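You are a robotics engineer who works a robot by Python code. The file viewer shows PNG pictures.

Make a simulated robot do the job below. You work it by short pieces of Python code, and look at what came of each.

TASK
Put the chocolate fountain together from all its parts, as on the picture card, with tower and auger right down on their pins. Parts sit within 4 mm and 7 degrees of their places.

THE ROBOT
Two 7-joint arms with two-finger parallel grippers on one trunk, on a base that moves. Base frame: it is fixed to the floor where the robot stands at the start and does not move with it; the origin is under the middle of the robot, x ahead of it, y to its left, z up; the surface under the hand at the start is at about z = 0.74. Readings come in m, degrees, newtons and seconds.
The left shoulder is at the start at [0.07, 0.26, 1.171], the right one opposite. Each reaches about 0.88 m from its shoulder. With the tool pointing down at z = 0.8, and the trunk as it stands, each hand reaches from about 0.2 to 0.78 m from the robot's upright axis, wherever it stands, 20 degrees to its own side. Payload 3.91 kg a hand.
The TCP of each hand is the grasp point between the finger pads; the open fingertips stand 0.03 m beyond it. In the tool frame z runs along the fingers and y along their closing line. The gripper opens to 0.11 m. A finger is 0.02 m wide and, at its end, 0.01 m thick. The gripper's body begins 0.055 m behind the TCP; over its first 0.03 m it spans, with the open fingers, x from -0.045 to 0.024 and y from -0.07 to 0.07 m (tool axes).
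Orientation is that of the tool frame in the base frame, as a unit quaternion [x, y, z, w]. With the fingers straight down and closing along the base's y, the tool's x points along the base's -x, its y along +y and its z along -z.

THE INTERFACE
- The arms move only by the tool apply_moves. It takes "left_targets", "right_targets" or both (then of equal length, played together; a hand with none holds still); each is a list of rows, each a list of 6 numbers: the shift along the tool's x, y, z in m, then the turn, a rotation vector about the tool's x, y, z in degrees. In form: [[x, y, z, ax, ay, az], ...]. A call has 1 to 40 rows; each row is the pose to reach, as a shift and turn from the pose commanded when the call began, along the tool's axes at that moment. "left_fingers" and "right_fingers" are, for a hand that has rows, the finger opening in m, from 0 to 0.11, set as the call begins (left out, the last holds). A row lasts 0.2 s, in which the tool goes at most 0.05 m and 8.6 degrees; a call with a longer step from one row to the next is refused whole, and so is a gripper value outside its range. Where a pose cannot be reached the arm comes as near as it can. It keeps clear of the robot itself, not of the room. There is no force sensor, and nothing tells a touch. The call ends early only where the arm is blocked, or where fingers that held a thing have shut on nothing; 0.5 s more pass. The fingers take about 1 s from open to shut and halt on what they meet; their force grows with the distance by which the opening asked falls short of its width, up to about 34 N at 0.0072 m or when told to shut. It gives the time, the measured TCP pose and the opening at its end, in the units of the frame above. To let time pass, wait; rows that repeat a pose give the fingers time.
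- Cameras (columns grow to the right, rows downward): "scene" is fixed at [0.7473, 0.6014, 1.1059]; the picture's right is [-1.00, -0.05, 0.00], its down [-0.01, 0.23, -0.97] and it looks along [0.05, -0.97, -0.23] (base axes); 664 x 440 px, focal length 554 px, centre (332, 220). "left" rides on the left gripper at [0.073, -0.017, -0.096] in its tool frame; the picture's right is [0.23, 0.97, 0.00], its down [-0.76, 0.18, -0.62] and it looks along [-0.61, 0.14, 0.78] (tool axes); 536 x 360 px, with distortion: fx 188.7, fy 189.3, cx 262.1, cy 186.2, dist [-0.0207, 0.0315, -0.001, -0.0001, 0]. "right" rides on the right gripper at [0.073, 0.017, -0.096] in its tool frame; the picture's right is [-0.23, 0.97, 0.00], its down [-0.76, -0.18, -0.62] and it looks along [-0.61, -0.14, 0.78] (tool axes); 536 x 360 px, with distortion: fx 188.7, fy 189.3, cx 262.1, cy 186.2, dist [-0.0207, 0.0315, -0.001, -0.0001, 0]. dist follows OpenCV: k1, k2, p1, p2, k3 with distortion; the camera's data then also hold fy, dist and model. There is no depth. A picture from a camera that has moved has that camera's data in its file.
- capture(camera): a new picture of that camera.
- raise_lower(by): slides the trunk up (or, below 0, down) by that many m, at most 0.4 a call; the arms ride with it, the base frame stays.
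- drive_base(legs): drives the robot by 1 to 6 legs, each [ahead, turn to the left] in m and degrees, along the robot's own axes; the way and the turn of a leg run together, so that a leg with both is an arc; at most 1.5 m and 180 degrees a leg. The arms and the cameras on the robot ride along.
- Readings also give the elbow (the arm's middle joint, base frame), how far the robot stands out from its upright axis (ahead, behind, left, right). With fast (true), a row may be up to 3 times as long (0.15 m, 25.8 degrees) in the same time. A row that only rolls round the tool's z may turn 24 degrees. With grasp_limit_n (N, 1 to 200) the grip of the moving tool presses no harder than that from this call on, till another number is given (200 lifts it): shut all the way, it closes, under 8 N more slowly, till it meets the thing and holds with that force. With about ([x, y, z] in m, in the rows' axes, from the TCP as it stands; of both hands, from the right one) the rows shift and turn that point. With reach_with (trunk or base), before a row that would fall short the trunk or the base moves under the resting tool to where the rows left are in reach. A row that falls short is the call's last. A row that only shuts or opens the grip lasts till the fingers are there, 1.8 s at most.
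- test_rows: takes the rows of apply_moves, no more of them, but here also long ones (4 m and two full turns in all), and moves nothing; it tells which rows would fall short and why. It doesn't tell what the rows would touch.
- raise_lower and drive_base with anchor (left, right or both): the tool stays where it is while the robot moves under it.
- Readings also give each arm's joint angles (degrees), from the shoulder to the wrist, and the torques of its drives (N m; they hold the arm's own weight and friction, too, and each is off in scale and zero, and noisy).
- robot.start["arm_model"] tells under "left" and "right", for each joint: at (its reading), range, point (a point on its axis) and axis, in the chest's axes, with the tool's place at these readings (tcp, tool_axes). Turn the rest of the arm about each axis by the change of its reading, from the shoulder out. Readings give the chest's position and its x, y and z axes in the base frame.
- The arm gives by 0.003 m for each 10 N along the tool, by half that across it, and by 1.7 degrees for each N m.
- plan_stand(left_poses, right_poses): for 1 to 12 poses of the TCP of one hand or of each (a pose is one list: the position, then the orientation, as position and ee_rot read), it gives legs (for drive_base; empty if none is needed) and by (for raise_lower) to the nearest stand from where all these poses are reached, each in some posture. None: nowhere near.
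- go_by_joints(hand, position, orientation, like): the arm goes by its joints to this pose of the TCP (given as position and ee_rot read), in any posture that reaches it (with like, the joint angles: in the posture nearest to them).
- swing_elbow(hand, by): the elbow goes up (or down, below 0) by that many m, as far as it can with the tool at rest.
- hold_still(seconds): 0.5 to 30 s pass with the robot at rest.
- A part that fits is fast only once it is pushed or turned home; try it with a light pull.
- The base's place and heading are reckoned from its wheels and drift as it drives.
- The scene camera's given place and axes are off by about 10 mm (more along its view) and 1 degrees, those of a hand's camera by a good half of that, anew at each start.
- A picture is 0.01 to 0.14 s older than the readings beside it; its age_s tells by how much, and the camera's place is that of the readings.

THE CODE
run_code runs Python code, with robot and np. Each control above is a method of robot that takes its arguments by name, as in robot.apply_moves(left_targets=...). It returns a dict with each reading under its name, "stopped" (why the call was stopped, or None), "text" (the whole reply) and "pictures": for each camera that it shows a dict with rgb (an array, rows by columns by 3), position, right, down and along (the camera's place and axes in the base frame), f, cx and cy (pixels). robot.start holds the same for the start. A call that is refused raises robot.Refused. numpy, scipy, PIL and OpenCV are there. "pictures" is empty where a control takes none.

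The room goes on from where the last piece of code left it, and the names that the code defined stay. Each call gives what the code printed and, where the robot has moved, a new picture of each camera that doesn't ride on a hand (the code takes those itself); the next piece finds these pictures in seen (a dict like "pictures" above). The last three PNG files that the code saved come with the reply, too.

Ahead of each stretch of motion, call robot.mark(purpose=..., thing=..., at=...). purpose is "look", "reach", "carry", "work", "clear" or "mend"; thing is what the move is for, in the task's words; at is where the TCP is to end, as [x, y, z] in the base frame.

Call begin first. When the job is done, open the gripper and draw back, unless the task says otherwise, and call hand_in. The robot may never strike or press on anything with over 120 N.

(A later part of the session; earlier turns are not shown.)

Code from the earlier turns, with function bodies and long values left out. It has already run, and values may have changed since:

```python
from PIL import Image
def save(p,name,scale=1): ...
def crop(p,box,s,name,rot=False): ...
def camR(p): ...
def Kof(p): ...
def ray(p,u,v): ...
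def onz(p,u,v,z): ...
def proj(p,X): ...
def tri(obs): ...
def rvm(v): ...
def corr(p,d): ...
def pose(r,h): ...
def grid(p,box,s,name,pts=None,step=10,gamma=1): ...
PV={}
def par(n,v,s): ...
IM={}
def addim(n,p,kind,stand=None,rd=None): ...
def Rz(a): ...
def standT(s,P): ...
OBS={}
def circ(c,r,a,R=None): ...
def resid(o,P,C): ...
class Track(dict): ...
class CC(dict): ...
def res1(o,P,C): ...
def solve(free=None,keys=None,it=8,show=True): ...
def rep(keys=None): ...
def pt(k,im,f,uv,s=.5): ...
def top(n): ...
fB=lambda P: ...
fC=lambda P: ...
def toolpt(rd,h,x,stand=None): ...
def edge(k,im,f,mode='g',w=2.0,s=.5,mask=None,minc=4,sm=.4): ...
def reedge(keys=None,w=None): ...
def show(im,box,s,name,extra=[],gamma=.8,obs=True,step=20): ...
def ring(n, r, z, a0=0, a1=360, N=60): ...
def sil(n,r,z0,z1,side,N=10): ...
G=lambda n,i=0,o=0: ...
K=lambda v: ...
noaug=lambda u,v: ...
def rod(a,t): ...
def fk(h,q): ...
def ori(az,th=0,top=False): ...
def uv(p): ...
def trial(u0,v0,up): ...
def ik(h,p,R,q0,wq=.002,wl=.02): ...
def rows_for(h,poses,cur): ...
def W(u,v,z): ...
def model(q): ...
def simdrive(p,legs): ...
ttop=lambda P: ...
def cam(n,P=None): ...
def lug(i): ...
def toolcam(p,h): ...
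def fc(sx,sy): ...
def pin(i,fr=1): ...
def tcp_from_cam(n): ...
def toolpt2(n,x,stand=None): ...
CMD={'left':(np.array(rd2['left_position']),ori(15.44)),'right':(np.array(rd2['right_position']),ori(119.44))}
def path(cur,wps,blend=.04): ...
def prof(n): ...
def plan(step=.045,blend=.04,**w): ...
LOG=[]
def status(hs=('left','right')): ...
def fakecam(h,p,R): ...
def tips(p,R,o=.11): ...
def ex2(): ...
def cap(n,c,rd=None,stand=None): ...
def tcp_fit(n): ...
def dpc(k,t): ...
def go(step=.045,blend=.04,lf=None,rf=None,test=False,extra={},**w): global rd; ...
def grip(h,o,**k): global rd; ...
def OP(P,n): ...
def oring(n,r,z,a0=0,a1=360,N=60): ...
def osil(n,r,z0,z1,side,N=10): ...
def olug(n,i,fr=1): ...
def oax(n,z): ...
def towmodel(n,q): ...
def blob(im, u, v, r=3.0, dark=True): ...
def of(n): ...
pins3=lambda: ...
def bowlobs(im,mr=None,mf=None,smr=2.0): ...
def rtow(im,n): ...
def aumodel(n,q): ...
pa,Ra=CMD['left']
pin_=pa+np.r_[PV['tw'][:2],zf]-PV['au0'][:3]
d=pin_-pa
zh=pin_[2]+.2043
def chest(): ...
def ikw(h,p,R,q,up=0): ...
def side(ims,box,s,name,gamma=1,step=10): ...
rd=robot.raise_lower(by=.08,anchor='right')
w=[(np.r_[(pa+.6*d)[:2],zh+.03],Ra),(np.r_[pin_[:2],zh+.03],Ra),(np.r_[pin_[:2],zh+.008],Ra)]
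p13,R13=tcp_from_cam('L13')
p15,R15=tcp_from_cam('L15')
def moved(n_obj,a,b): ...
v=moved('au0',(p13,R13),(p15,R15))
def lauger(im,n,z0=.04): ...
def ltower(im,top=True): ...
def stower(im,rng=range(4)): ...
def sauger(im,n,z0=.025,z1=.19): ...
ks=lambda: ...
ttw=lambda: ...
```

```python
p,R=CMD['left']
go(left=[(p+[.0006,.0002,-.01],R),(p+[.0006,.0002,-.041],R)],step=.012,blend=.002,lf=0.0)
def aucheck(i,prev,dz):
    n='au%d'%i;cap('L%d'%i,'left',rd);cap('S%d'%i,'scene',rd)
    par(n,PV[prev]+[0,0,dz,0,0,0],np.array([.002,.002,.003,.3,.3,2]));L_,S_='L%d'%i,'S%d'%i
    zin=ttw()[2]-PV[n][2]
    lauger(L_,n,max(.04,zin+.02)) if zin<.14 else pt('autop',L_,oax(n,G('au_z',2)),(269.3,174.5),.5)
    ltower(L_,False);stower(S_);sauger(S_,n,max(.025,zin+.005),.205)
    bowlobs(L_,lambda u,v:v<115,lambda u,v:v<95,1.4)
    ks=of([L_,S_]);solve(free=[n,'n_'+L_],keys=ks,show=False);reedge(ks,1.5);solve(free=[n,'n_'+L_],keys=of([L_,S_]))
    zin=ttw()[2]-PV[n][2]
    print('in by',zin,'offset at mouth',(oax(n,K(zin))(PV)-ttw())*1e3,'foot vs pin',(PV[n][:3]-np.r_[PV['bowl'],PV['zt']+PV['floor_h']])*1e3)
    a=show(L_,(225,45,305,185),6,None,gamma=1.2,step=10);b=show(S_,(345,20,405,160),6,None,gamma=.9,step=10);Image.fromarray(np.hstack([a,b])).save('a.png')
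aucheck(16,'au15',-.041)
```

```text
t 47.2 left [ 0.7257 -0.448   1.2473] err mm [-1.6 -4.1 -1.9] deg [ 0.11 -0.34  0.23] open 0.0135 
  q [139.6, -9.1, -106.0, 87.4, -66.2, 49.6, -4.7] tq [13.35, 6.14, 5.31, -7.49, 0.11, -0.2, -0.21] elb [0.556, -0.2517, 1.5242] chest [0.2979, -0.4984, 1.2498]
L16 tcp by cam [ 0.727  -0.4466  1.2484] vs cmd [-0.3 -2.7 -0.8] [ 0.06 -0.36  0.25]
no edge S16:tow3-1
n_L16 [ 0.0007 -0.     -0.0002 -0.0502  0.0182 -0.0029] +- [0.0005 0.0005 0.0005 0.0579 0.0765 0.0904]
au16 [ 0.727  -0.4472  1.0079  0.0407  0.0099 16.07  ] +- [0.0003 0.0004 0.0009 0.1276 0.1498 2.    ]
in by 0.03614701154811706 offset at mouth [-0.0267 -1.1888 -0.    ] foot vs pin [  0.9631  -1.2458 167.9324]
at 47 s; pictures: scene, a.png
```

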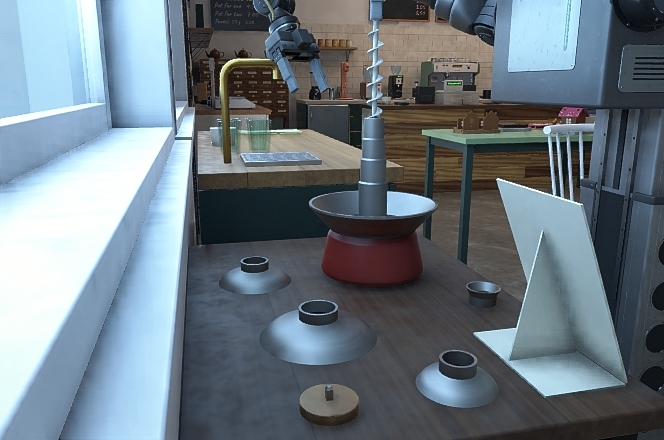

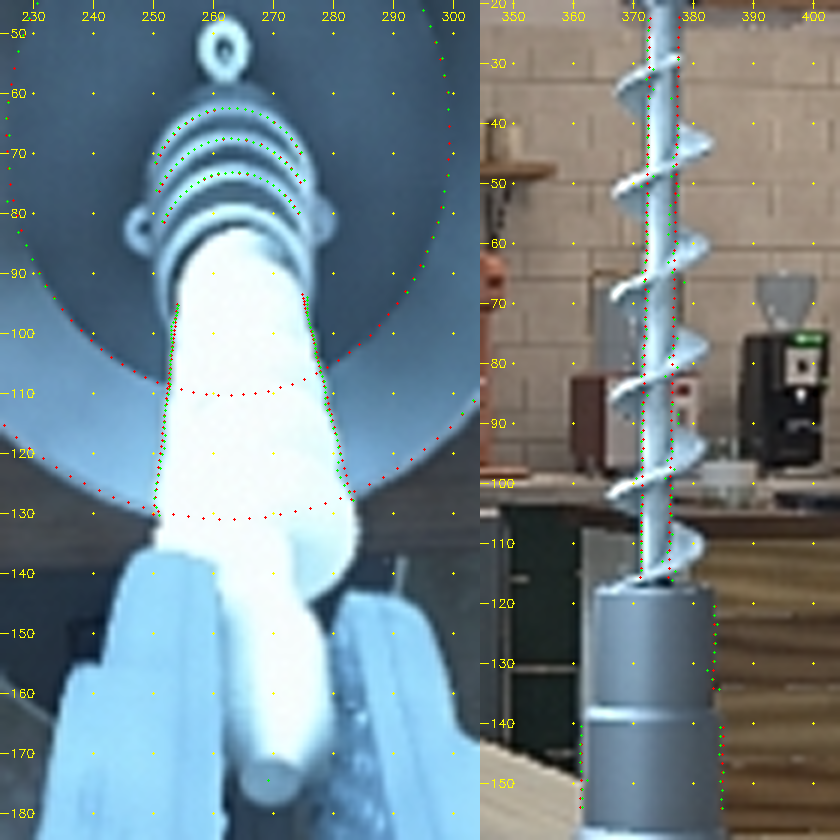

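```python
p,R=CMD['left']
go(left=[(p+[-.0003,.0012,-.005],R),(p+[-.0006,.0012,-.148],R)],step=.016,blend=.002,lf=0.0)
aucheck(17,'au16',-.148)
```

```text
t 50.0 left [ 0.7267 -0.4451  1.1002] err mm [-0.  -2.4 -1. ] deg [ 0.11 -0.34  0.23] open 0.0135 
  q [123.7, -9.7, -109.6, 98.4, -59.5, 28.9, 5.1] tq [15.54, 4.12, 6.52, -5.61, -0.1, -0.28, -0.19] elb [0.6223, -0.2338, 1.4455] chest [0.298, -0.4987, 1.2503]
L17 tcp by cam [ 0.7277 -0.445   1.1004] vs cmd [ 1.  -2.3 -0.8] [-0.03 -0.32  0.29]
n_L17 [-0.0004 -0.0007 -0.0005 -0.05   -0.0653 -0.0434] +- [0.0003 0.0003 0.0004 0.0662 0.0769 0.0892]
au17 [ 0.7285 -0.445   0.86   -0.1729  0.0119 16.07  ] +- [0.0009 0.0011 0.0007 0.256  0.2631 2.    ]
in by 0.18399961558795563 offset at mouth [ 1.461   1.6151 -0.0008] foot vs pin [ 2.4189  0.9773 20.0798]
at 50 s; pictures: scene, a.png
```

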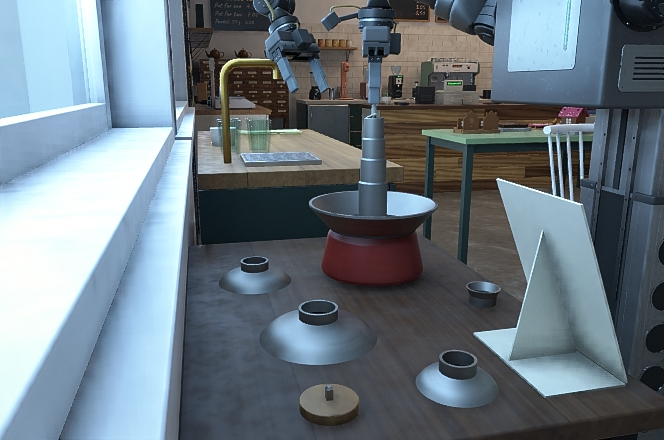

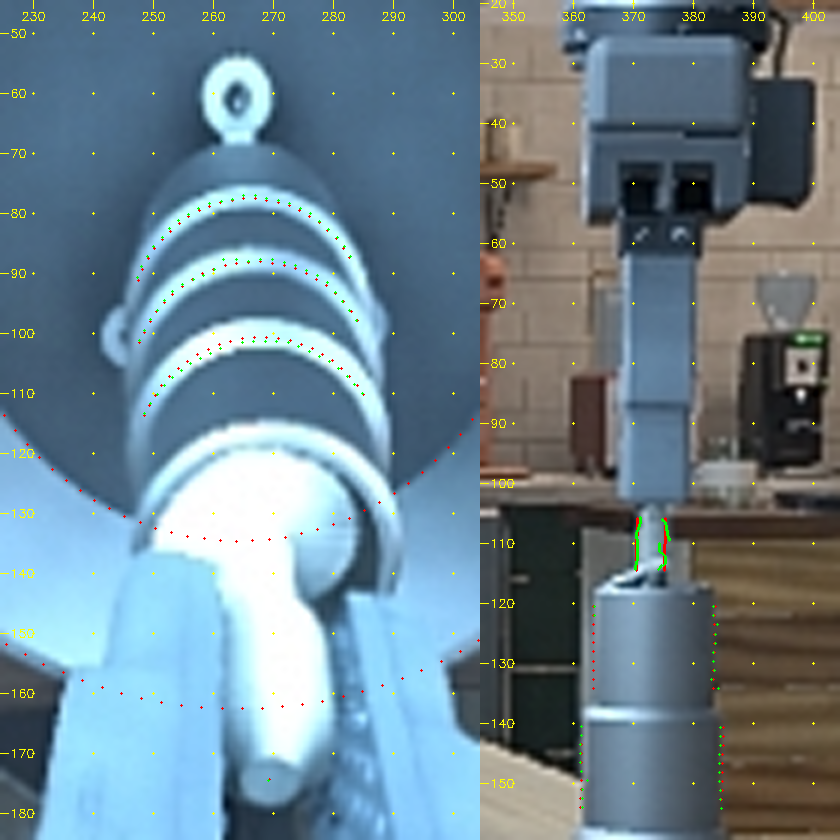

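```python
p,R=CMD['left']
go(left=[(p+[-.0016,-.0014,-.002],R),(p+[-.0016,-.0014,-.012],R)],step=.004,blend=.001,lf=0.0)
cap('L18','left',rd);cap('S18','scene',rd)
side(['L17','L18'],(225,45,305,185),6,'a.png',1.3)
side(['S17','S18'],(350,70,400,145),10,'b.png',1)
```

```text
t 51.2 left [ 0.7245 -0.4454  1.0896] err mm [-0.6 -1.3  0.4] deg [-0.34 -0.34  0.34] open 0.0135 
  q [122.5, -9.8, -109.9, 99.1, -59.2, 27.2, 5.8] tq [15.26, 4.24, 6.69, -5.67, -0.27, -0.02, -0.3] elb [0.6235, -0.2363, 1.4382] chest [0.2979, -0.4985, 1.2503]
L18 tcp by cam [ 0.7255 -0.4443  1.0892] vs cmd [ 0.4 -0.1 -0. ] [-0.12 -0.5   0.3 ]
at 51 s; pictures: scene, a.png, b.png
```

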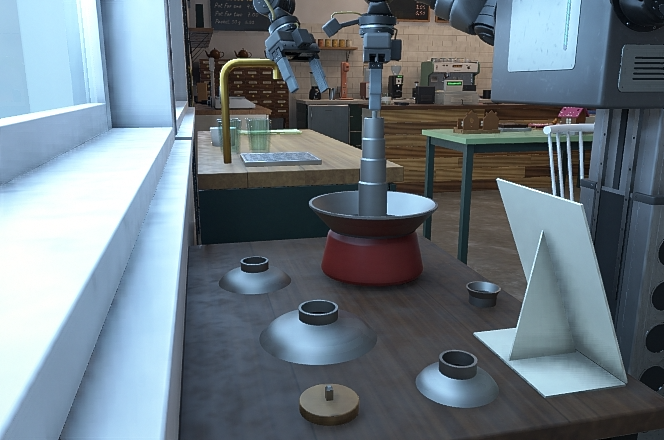

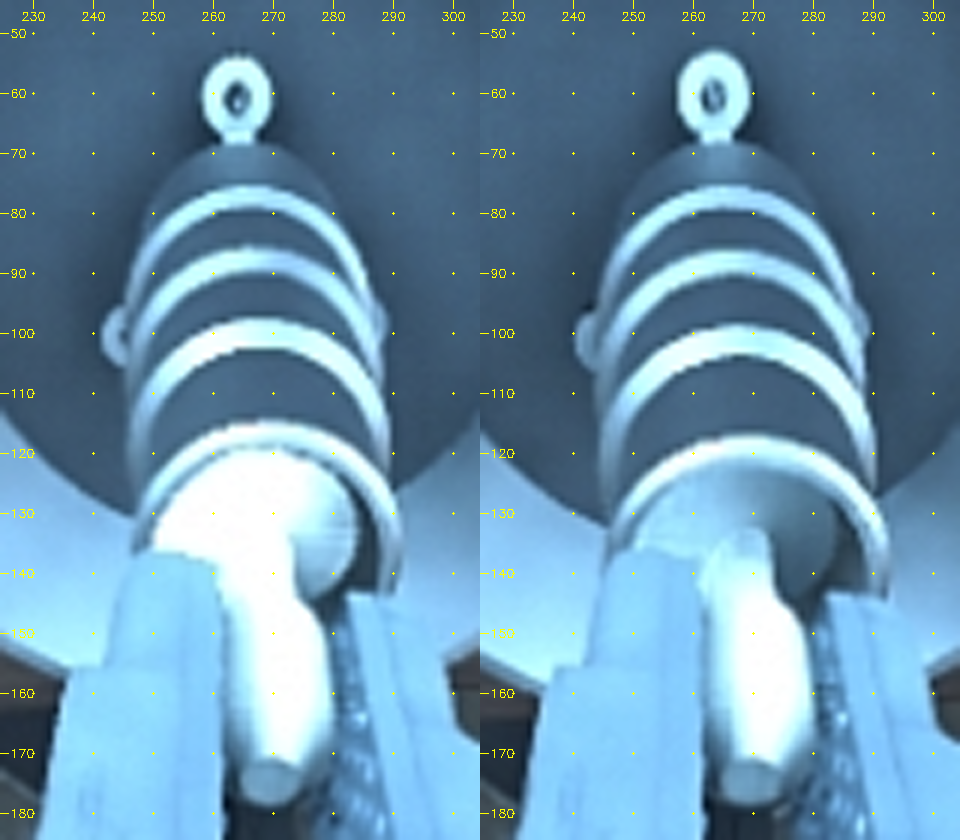

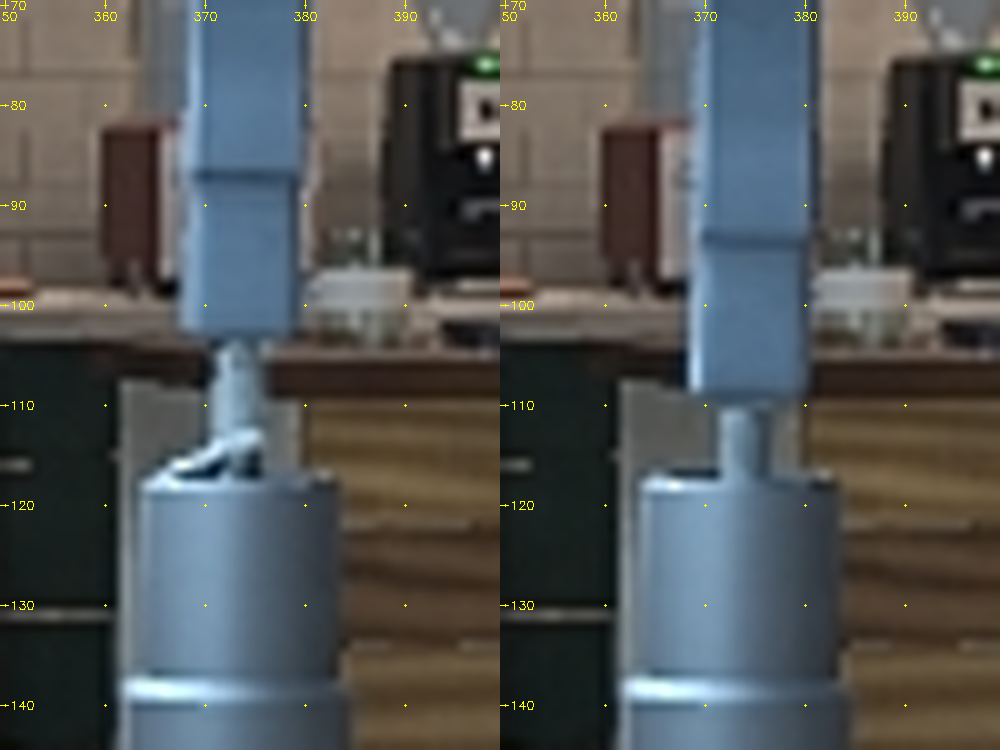

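```python
p,R=CMD['left']
go(left=[(p+[.0003,-.001,-.0112],R)],step=.004,blend=.001,lf=0.0)
cap('L19','left',rd);cap('S19','scene',rd)
print('foot over floor mm',(tcp_from_cam('L19')[0][2]-(p13[2]-PV['au0'][2])-PV['zt'][0]-PV['floor_h'][0])*1e3)
side(['L18','L19'],(225,45,305,185),6,'a.png',1.3)
side(['S18','S19'],(350,70,400,145),10,'b.png',1)
```

```text
t 52.3 left [ 0.726  -0.4463  1.0792] err mm [ 0.6 -1.2  1.2] deg [ 0.   -0.34  0.34] open 0.0135 
  q [121.4, -10.4, -110.5, 98.9, -59.0, 26.2, 5.8] tq [13.35, 3.01, 5.37, -4.44, -0.14, -0.11, -0.33] elb [0.6258, -0.2372, 1.4322] chest [0.2982, -0.4982, 1.2511]
L19 tcp by cam [ 0.7264 -0.4457  1.0795] vs cmd [ 1.  -0.5  1.4] [ 0.07 -0.41  0.39]
foot over floor mm -1.1588955100881593
at 52 s; pictures: scene, a.png, b.png
```

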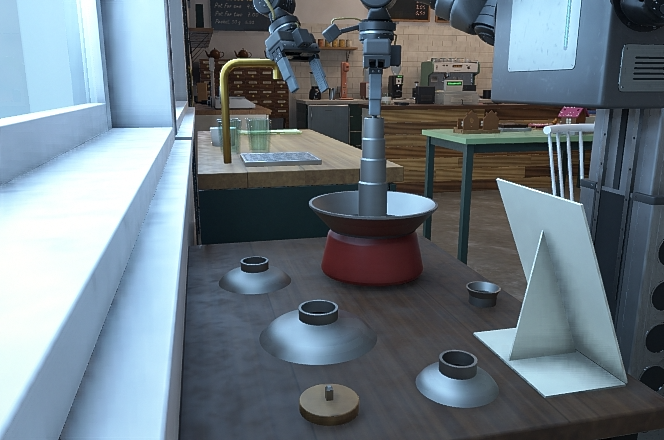

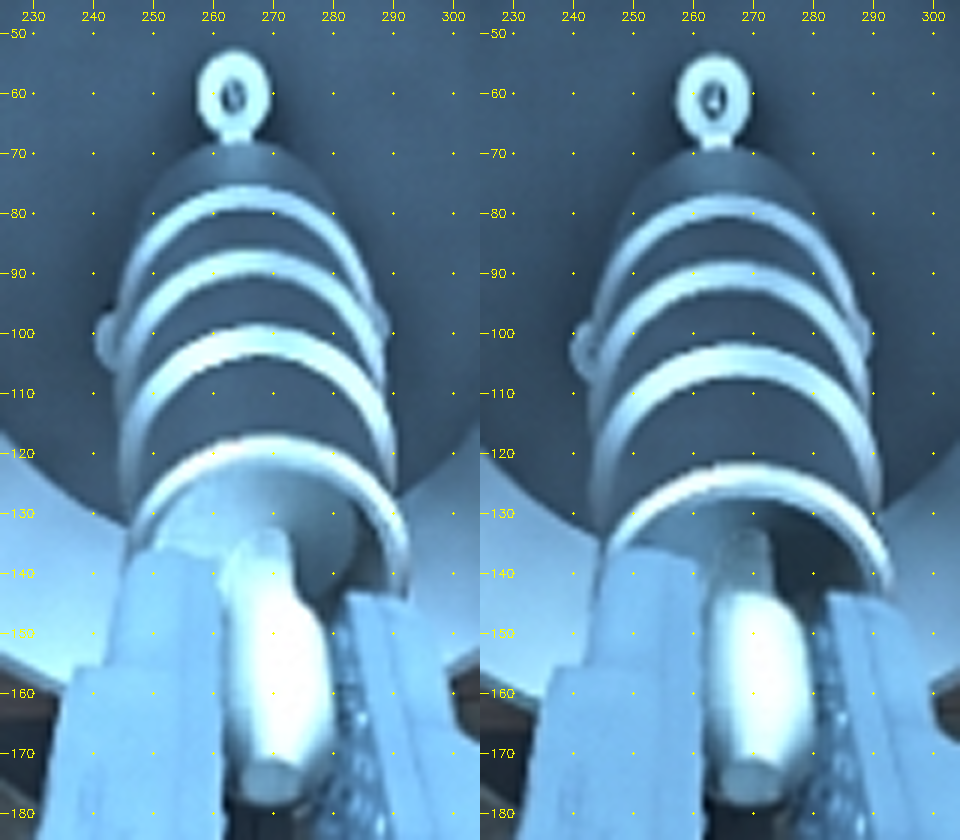

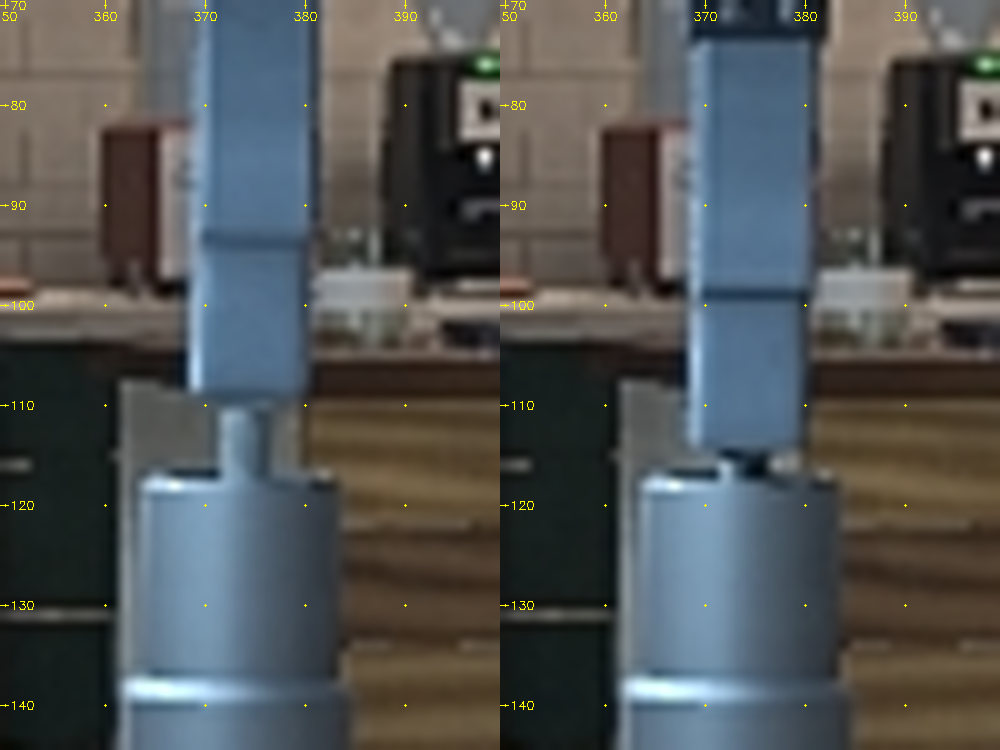

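```python
p,R=tcp_fit('L12');qs=cam('S12')
gp=np.array([p+R@[x,-.017,z] for x in np.arange(-.06,.121,.02) for z in np.arange(-.16,-.039,.02)])
show('S12',(220,20,390,160),6,'a.png',[gp],obs=False,gamma=.7)
print(cam('Lt')['position'],proj(qs,p+R@cam('Lt')['position']),proj(qs,p+R@[.1,-.017,-.12]))
qs=cam('S19');ex=[]
for n in('small','mid','large'):
    ex+=[ring(n,G(n+'_r',0,.0018),G(n+'_h',0,-.02),-90,90,20)(PV,qs),ring(n,G(n+'_r',0,-.0018),G(n+'_h',0,-.02),120,240,20)(PV,qs),ring(n,G(n+'_r',0),G(n+'_h'))(PV,qs)]
show('S19',(210,245,390,375),7,'b.png',ex,obs=False,gamma=.7);show('S19',(405,270,515,415),7,'c.png',ex,obs=False,gamma=.7)
print([ (n,PV[n],PV[n+'_h'],PV[n+'_r']) for n in('small','mid','large','crown')])
```

```text
[ 0.0636 -0.02   -0.0911] [[264.1368 105.4444]] [[227.3083  74.9382]]
[('small', array([ 0.6292, -0.0174]), array([0.0361]), array([0.0211, 0.0228, 0.0507])), ('mid', array([ 0.9498, -0.3787]), array([0.0416]), array([0.0241, 0.0256, 0.0679])), ('large', array([ 0.8119, -0.1471]), array([0.0462]), array([0.0271, 0.0284, 0.0875])), ('crown', array([ 0.5392, -0.2924]), array([0.0281]), array([0.0275, 0.03  , 0.0229]))]
at 52 s; pictures: a.png, b.png, c.png
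```

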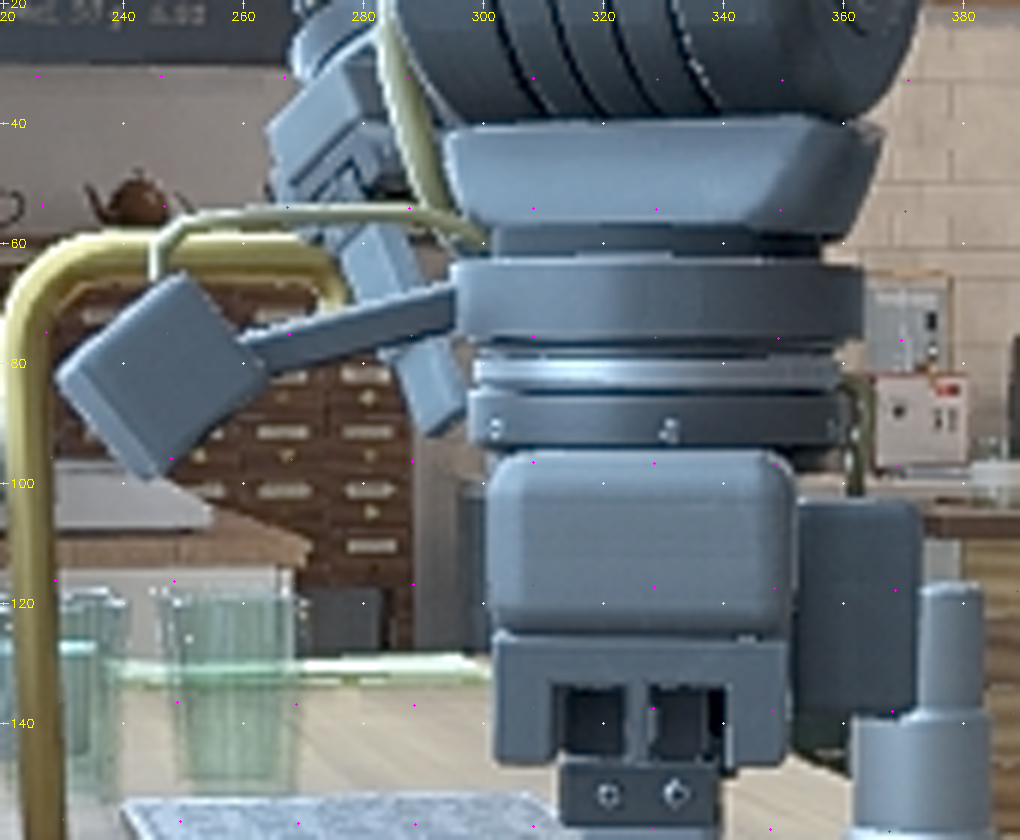

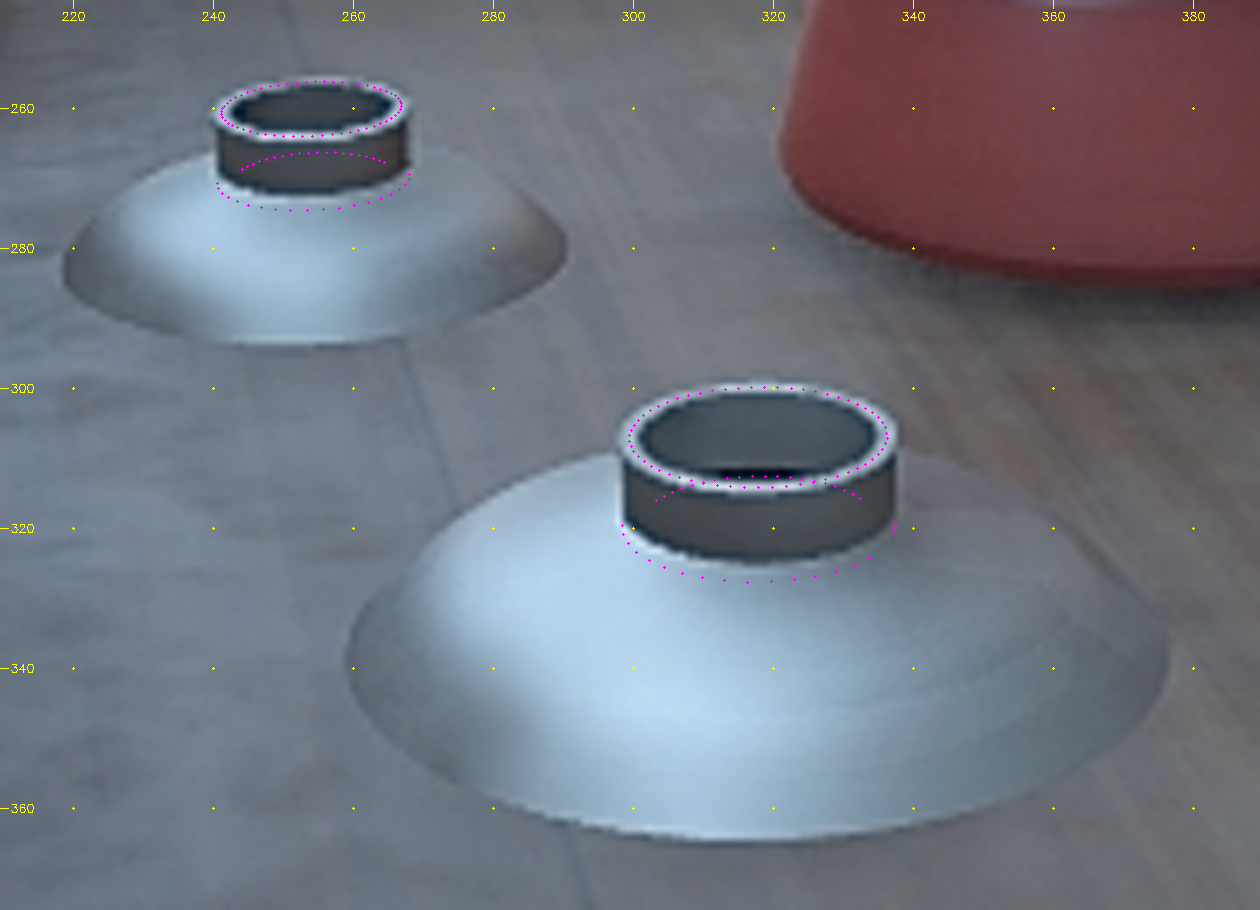

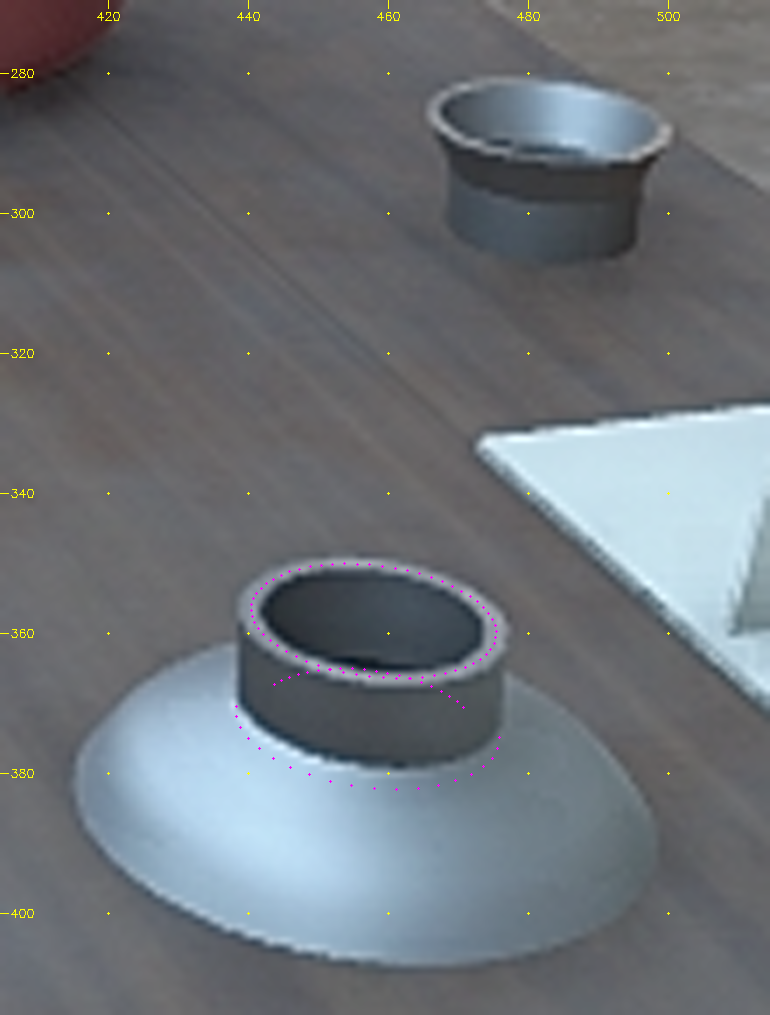

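```python
zt=PV['zt'][0];zf=zt+PV['floor_h'][0]
def dirv(az): return np.array([np.cos(np.radians(az)),np.sin(np.radians(az)),0])
def collar_grasp(c,az,th,depth=.0132):
    # c: centre of the collar's top; the finger's lowest corner goes depth below it
    t=np.radians(th);return np.array(c)-dirv(az)*(.03*np.sin(t)-.01*np.cos(t)-.001)+[0,0,.03*np.cos(t)+.01*np.sin(t)-depth],ori(az,th,True)
for n in('L12','L13','L14','L15','L16','L17','L18','L19'):
    c=[c for c,r in LOG if r is IM[n]['rd']]
    if c: print(n,np.round((tcp_fit(n)[0]-c[0]['left'][0])*1e3,1))
p,R=CMD['left'];CMD['left']=(p+[0,-.0015,0],rvm([.05,-.36,.27])@R)
p,R=CMD['left']
g,Rg=collar_grasp(top('large')(PV),-60,50);print(g)
w1=[(p+[0,0,.06],R),(np.array([.765,-.27,1.10]),ori(-35,30,True)),(g+[0,0,.09],Rg),(g+[0,0,.012],Rg)]
tc=ttw()
s,Rs_=collar_grasp(np.r_[tc[:2],zf+.104],-60,50)
zo=zf+.2383+.0462+.016-(zf+.104)
w2=[(g+[0,-.02,.12],Rg),(np.r_[(.45*s+.55*g)[:2],s[2]+zo],Rg),(s+[0,0,zo],Rs_),(s,Rs_)]
PS=go(test=True,left=w1+[(g,Rg)]+w2,step=.06)
q=np.array(rd['left_joint angles'])
for p,R in w1+w2: q=ikw('left',p,R,q)
PS=plan(left=w1)
for p,R in PS['left']: print(p,round(tips(p,R,.085)[:,2].min(),3))
```

```text
L12 [-0.2 -1.9  0.5]
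L13 [-0.6 -0.8  0.7]
L15 [-0.8 -2.3  1.5]
L16 [-0.1 -3.4 -0.6]
L17 [ 1.6 -1.5 -0.9]
L18 [ 0.4 -0.1 -0. ]
L19 [ 1.  -0.5  1.4]
[ 0.8041 -0.1336  0.7995]
26 rows: every row is in reach
left [ 0.725 -0.447  1.138] [ 128.   -9. -108.   98.  -60.   34.    5.] e 0.001 m 14 elb [ 0.606 -0.235  1.471] wr [ 0.724 -0.445  1.328]
left [ 0.765 -0.27   1.1  ] [ 111.   31. -103.  121.  -56.   -5.  -49.] e 0.000 m 23 elb [0.561 0.017 1.368] wr [ 0.688 -0.215  1.265]
left [ 0.804 -0.134  0.889] [  70.   47.  -94.   85.  -31.   20. -126.] e 0.000 m 46 elb [0.481 0.088 1.154] wr [ 0.731 -0.008  1.012]
left [ 0.804 -0.134  0.811] [  64.   42.  -99.   75.  -23.   23. -130.] e 0.000 m 42 elb [0.496 0.065 1.116] wr [ 0.731 -0.008  0.934]
left [ 0.804 -0.154  0.919] [  71.   47.  -90.   91.  -35.   16. -123.] e 0.000 m 49 elb [0.481 0.09  1.16 ] wr [ 0.731 -0.028  1.042]
left [ 0.766 -0.268  1.154] [ 97.  45. -83. 118. -47.   8. -84.] e 0.000 m 26 elb [0.509 0.084 1.288] wr [ 0.693 -0.142  1.276]
left [ 0.719 -0.433  1.154] [101.  23. -86. 128. -47. -13. -60.] e 0.001 m 16 elb [ 0.606 -0.022  1.324] wr [ 0.648 -0.307  1.276]
left [ 0.719 -0.433  0.958] [ 64.  24. -83. 120. -44. -30. -95.] e 0.000 m 24 elb [ 0.575 -0.021  1.099] wr [ 0.647 -0.307  1.08 ]
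[ 0.7254 -0.4466  1.0957] 1.066
[ 0.7266 -0.4414  1.1219] 1.091
[ 0.731  -0.4218  1.1324] 1.101
[ 0.7375 -0.3928  1.1264] 1.093
[ 0.744  -0.3635  1.1201] 1.087
[ 0.7506 -0.3342  1.1138] 1.08
[ 0.7572 -0.3049  1.1075] 1.075
[ 0.7638 -0.2766  1.0962] 1.064
[ 0.7705 -0.2509  1.0701] 1.039
[ 0.7773 -0.2271  1.0339] 1.003
[ 0.7841 -0.2034  0.9973] 0.967
[ 0.7909 -0.1797  0.9607] 0.931
[ 0.7977 -0.156   0.9241] 0.896
[ 0.8025 -0.139   0.8854] 0.858
[ 0.8041 -0.1336  0.8493] 0.822
[ 0.8041 -0.1336  0.8241] 0.797
[ 0.8041 -0.1336  0.8115] 0.785
at 52 s; pictures: scene
```

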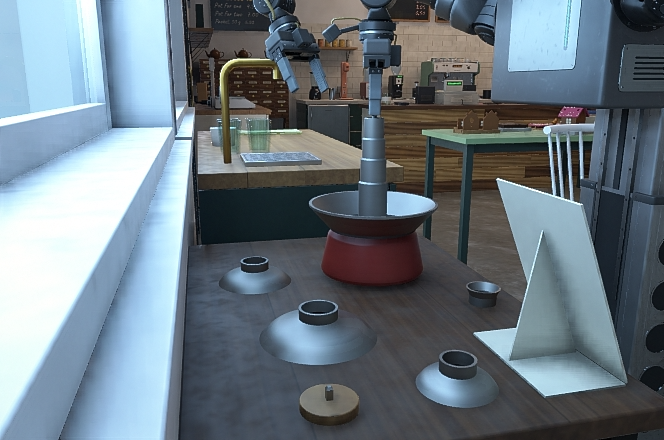

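```python
p,R=CMD['left']
robot.mark(purpose='clear',thing='auger',at=list(map(float,p+[0,0,.065])))
grip('left',.085)
robot.mark(purpose='reach',thing='large tier',at=list(map(float,g)))
go(left=[(p+[0,0,.065],R),(np.array([.765,-.27,1.10]),ori(-35,30,True)),(g+[0,0,.09],Rg),(g+[0,0,.001],Rg)])
cap('L20','left',rd);cap('S20','scene',rd)
show('L20',(0,0,536,360),2,'a.png',model(cam('L20'))[:-4],gamma=1,step=40)
par('au',[*PV['bowl'],zf,0,0,16],np.array([.001,.001,.01,.5,.5,2]))
show('S20',(345,85,405,150),12,'b.png',aumodel('au',cam('S20'))[:3]+towmodel('tw',cam('S20')),gamma=1,step=10)
```

```text
t 53.5 left [ 0.7272 -0.4459  1.0775] err mm [ 1.8  0.7 -0.5] deg [-0.05  0.02 -0.38] open 0.0849 
  q [121.2, -10.5, -110.7, 98.7, -59.0, 26.1, 5.4] tq [15.51, 3.7, 7.21, -5.24, 0.03, -0.15, -0.24] elb [0.6292, -0.2378, 1.4332] chest [0.2986, -0.4987, 1.2501]
t 57.6 left [ 0.8037 -0.1345  0.7983] err mm [-0.4 -0.9 -2.2] deg [ 0.12  0.18 -0.24] open 0.0849 
  q [73.5, 38.5, -122.6, 74.4, -2.7, 25.8, -117.2] tq [17.72, 1.14, 8.14, -1.44, 1.53, 0.23, -0.17] elb [0.5248, 0.0568, 1.1446] chest [0.2969, -0.4975, 1.2469]
L20 tcp by cam [ 0.8033 -0.1348  0.7989] vs cmd [-0.8 -1.3 -1.5] [ 0.05  0.15 -0.26]
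at 58 s; pictures: scene, a.png, b.png
```

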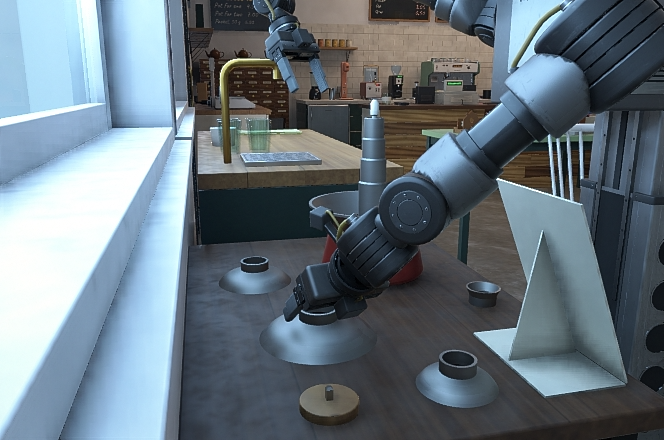

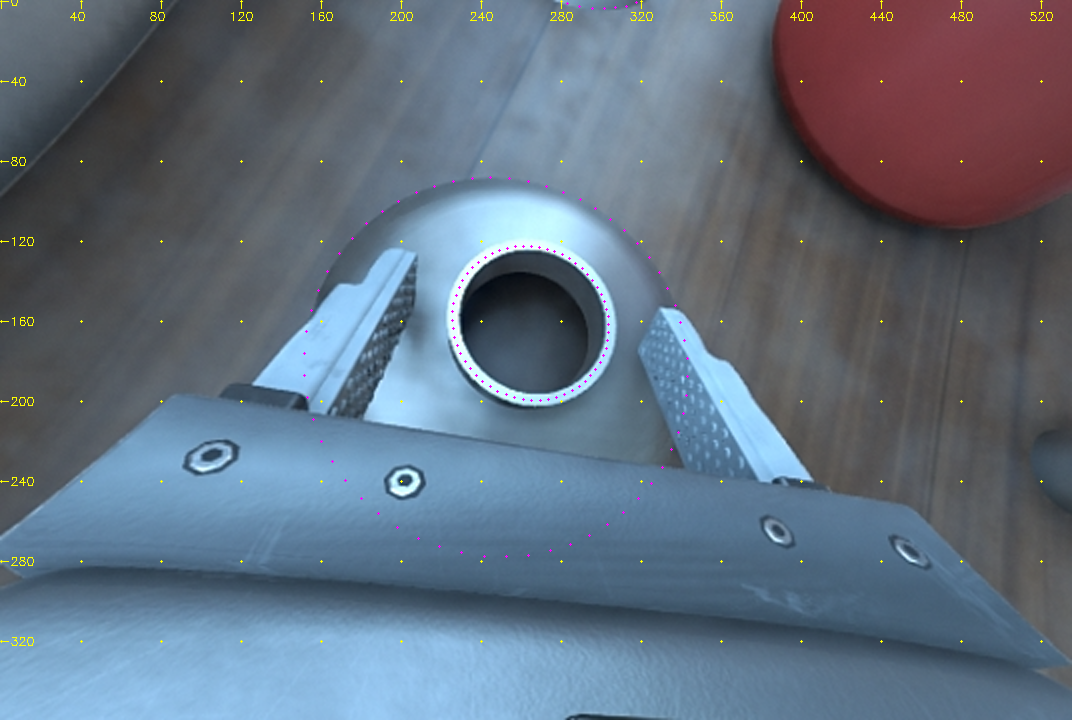

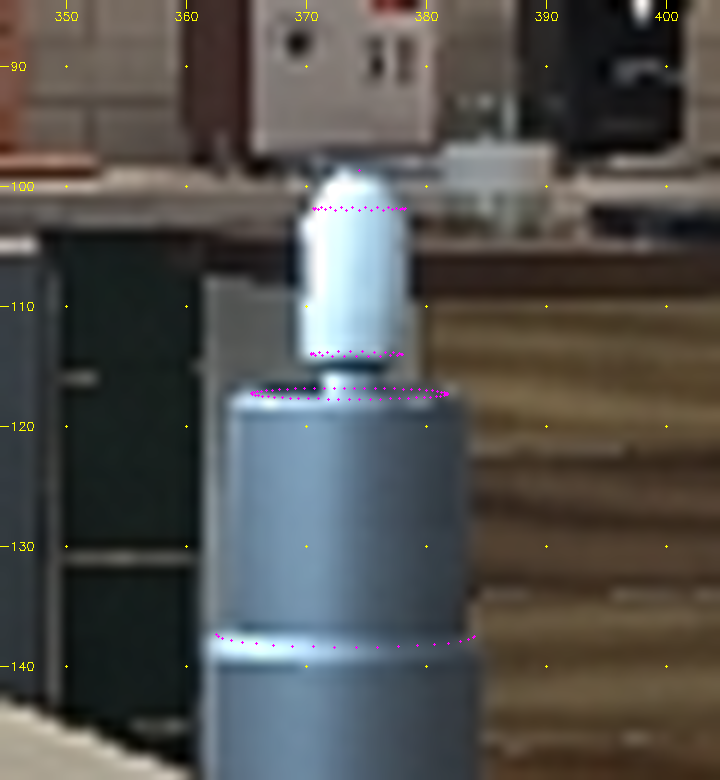

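```python
par('wall',.0019,.001);par('col_h',.019,.003)
def tierobs(im,n,t,w=3,mask=None):
    # pose n has its origin in the middle of the collar's top
    ri=lambda P:P[t+'_r'][0]-P['wall'][0]; ro=lambda P:P[t+'_r'][0]+P['wall'][0]
    edge('ci',im,oring(n,ri,K(0),N=72),'g',w,minc=8,s=.4,mask=mask)
    edge('cb',im,oring(n,ri,lambda P:-P['col_h'][0],125,235,24),'g',w,minc=4,s=.5,mask=mask)
    edge('sk',im,oring(n,G(t+'_r',2),lambda P:-P[t+'_h'][0]+.001,150,262,30),'g',w,minc=3,s=.7)
def ontable(n,t):
    par(n,[*top(t)(PV),0,0,0],np.array([.003,.003,.003,.02,.02,1]))
    OBS[n+'base']=dict(t='fn',f=lambda P:(P[n][:3]-top(t)(P))/.0001)
ontable('lg0','large');tierobs('L20','lg0','large',2.2)
solve(show=False,it=2);reedge(of(['L20']),1.5);solve(show=['n_L20','wall','col_h','large_r','large'],it=3);rep(of(['L20']))
p,R=tcp_fit('L20');g,Rg=collar_grasp(top('large')(PV),-60,50);e=g-p;print(e*1e3,Rg.T@e*1e3)
show('L20',(150,80,350,230),5,'a.png',gamma=1)
if np.linalg.norm(e)<.003:
    p,R=CMD['left'];go(left=[(p+e,R)],lf=0.0)
    cap('L21','left',rd);cap('S21','scene',rd)
    show('L21',(150,80,350,230),5,'b.png',model(cam('L21'))[:-4],gamma=1)
    side(['S20','S21'],(250,270,390,375),4,'c.png',.7,20)
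```

```text
large [ 0.8118 -0.1472] +- [0.0004 0.0005]
large_r [0.0271 0.0284 0.0874] +- [0.0002 0.0003 0.0003]
n_L20 [-0.0004  0.0002 -0.0001  0.004   0.0084 -0.0039] +- [0.0005 0.0005 0.0005 0.0927 0.0895 0.0995]
wall [0.0017] +- [0.0002]
col_h [0.018] +- [0.0004]
L20:ci n=72 mean -0.00 rms 0.10
L20:cb n=24 mean 0.01 rms 0.08
L20:sk n=27 mean -0.04 rms 0.22
[0.5461 0.6656 0.7365] [ 0.3692 -0.8057 -0.7058]
t 58.8 left [ 0.8043 -0.1336  0.7995] err mm [-0.3 -0.7 -1.7] deg [ 0.08  0.32 -0.3 ] open 0.0559 
  q [73.5, 38.3, -122.5, 73.9, -2.8, 26.2, -117.1] tq [17.47, 1.8, 8.29, -1.59, 1.78, 0.48, -0.32] elb [0.523, 0.0539, 1.1426] chest [0.297, -0.4977, 1.2469]
L21 tcp by cam [ 0.8054 -0.1338  0.8002] vs cmd [ 0.7 -0.9 -1. ] [ 0.05  0.25 -0.31]
at 59 s; pictures: scene, a.png, b.png, c.png
```

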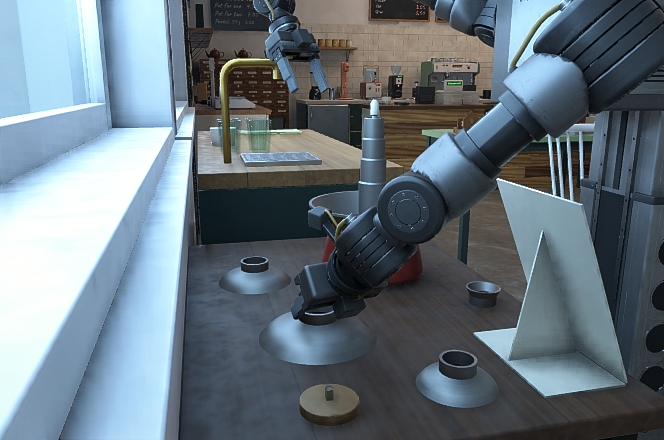

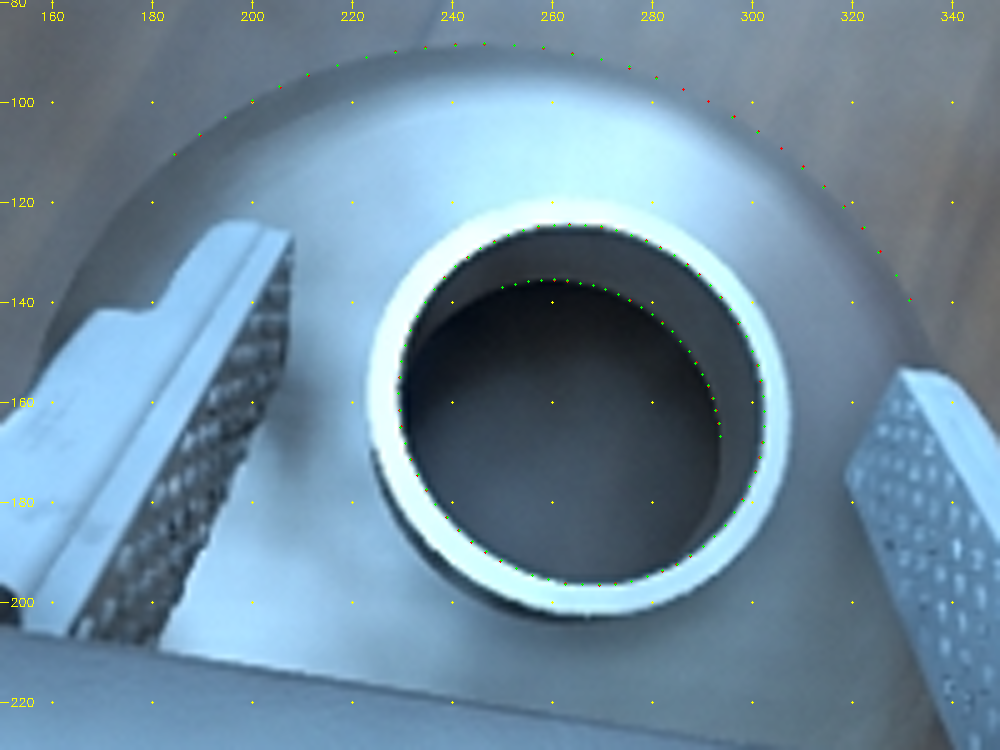

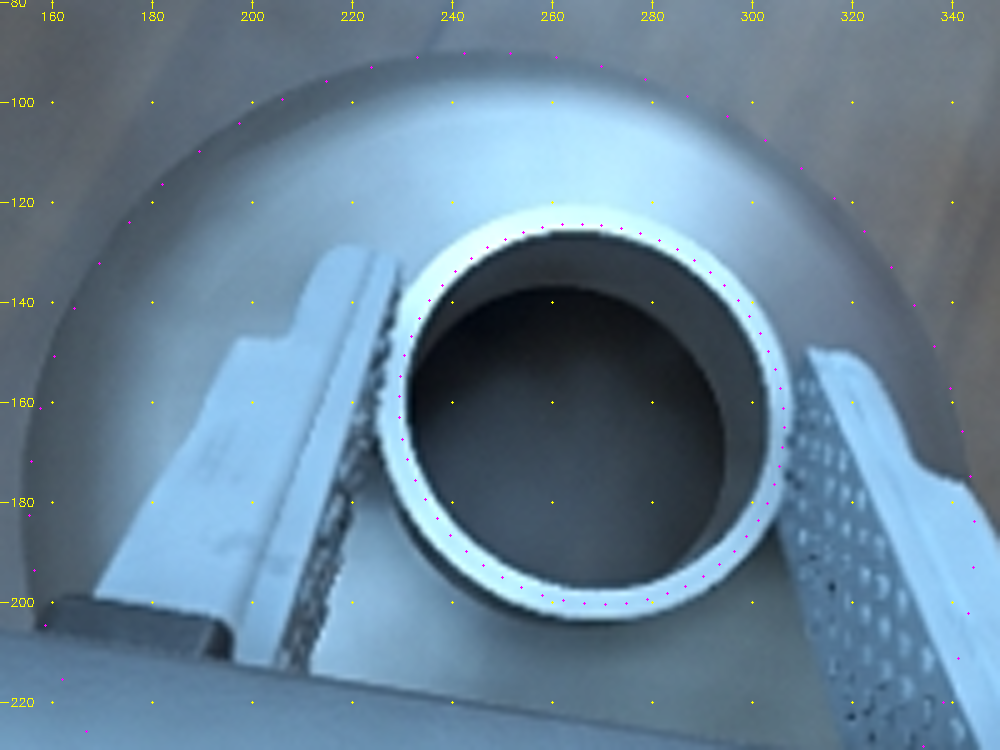

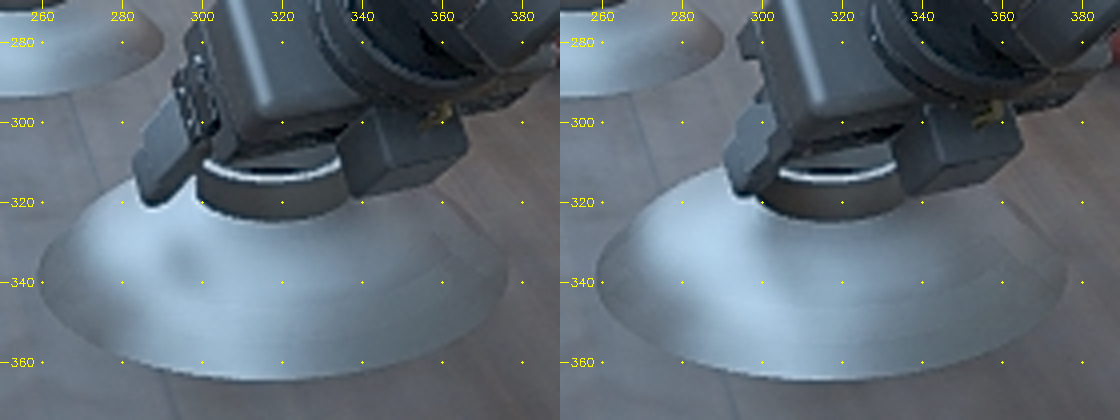

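```python
pg,Rg=CMD['left'];c0=top('large')(PV);offs=pg-c0;tc=ttw()
def at(xy,z): return (np.r_[xy[:2],z]+offs,Rg)
def toward(c,dist): u=(c-tc)[:2];return tc[:2]+u/np.linalg.norm(u)*dist
zo=zf+.2383+PV['large_h'][0]+.02
w=[at(toward(c0,.30),c0[2]+.1),at(toward(c0,.15),zo),at(tc,zo),at(tc,tc[2]+.003)]
for p,R in plan(left=w,step=.032,blend=.03)['left']: c=p-offs;print('%.3f %.3f'%(np.linalg.norm((c-tc)[:2]),c[2]-PV['large_h'][0]),end='; ')
robot.mark(purpose='carry',thing='large tier',at=list(map(float,at(tc,zf+.104)[0])))
go(left=w,step=.032,blend=.03,lf=0.0)
cap('L22','left',rd);cap('S22','scene',rd);cap('R22','right',rd)
par('lg22',[*tc[:2],tc[2]+.003,0,0,0],np.array([.004,.004,.004,1,1,1]))
def tiermodel(n,t,q): return [oring(n,G(t+'_r',0,-.0018),K(0))(PV,q),oring(n,G(t+'_r',2),lambda P:-P[t+'_h'][0])(PV,q)]
show('L22',(150,80,350,230),5,'a.png',tiermodel('lg22','large',cam('L22'))+towmodel('tw',cam('L22'))[2:4],gamma=1)
show('S22',(310,70,440,220),6,'b.png',tiermodel('lg22','large',cam('S22')),gamma=.8)
```

```text
0.309 0.752; 0.307 0.776; 0.303 0.807; 0.297 0.837; 0.285 0.865; 0.270 0.892; 0.254 0.918; 0.239 0.945; 0.223 0.972; 0.208 0.999; 0.192 1.026; 0.177 1.052; 0.161 1.078; 0.139 1.094; 0.110 1.098; 0.079 1.098; 0.048 1.098; 0.019 1.096; 0.003 1.082; 0.000 1.054; 0.000 1.027; 0.000 1.010; 0.000 1.001; t 63.9 left [ 0.7214 -0.4312  1.0618] err mm [ 1.6  0.5 -0.7] deg [ 0.17  0.27 -0.26] open 0.0559 
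  q [103.2, 20.1, -111.8, 126.9, -22.8, -21.5, -70.5] tq [17.48, 0.04, 10.33, -1.63, 1.91, -0.4, -0.21] elb [0.614, -0.0335, 1.3227] chest [0.2969, -0.4985, 1.2504]
L22 tcp by cam [ 0.7218 -0.4321  1.0609] vs cmd [ 2.  -0.3 -1.7] [ 0.19  0.22 -0.31]
R22 tcp by cam [ 0.8721 -0.6201  1.1173] vs cmd [ 2.1 -0.1 -2.7] [ 0.06  0.02 -0.18]
at 64 s; pictures: scene, a.png, b.png
```

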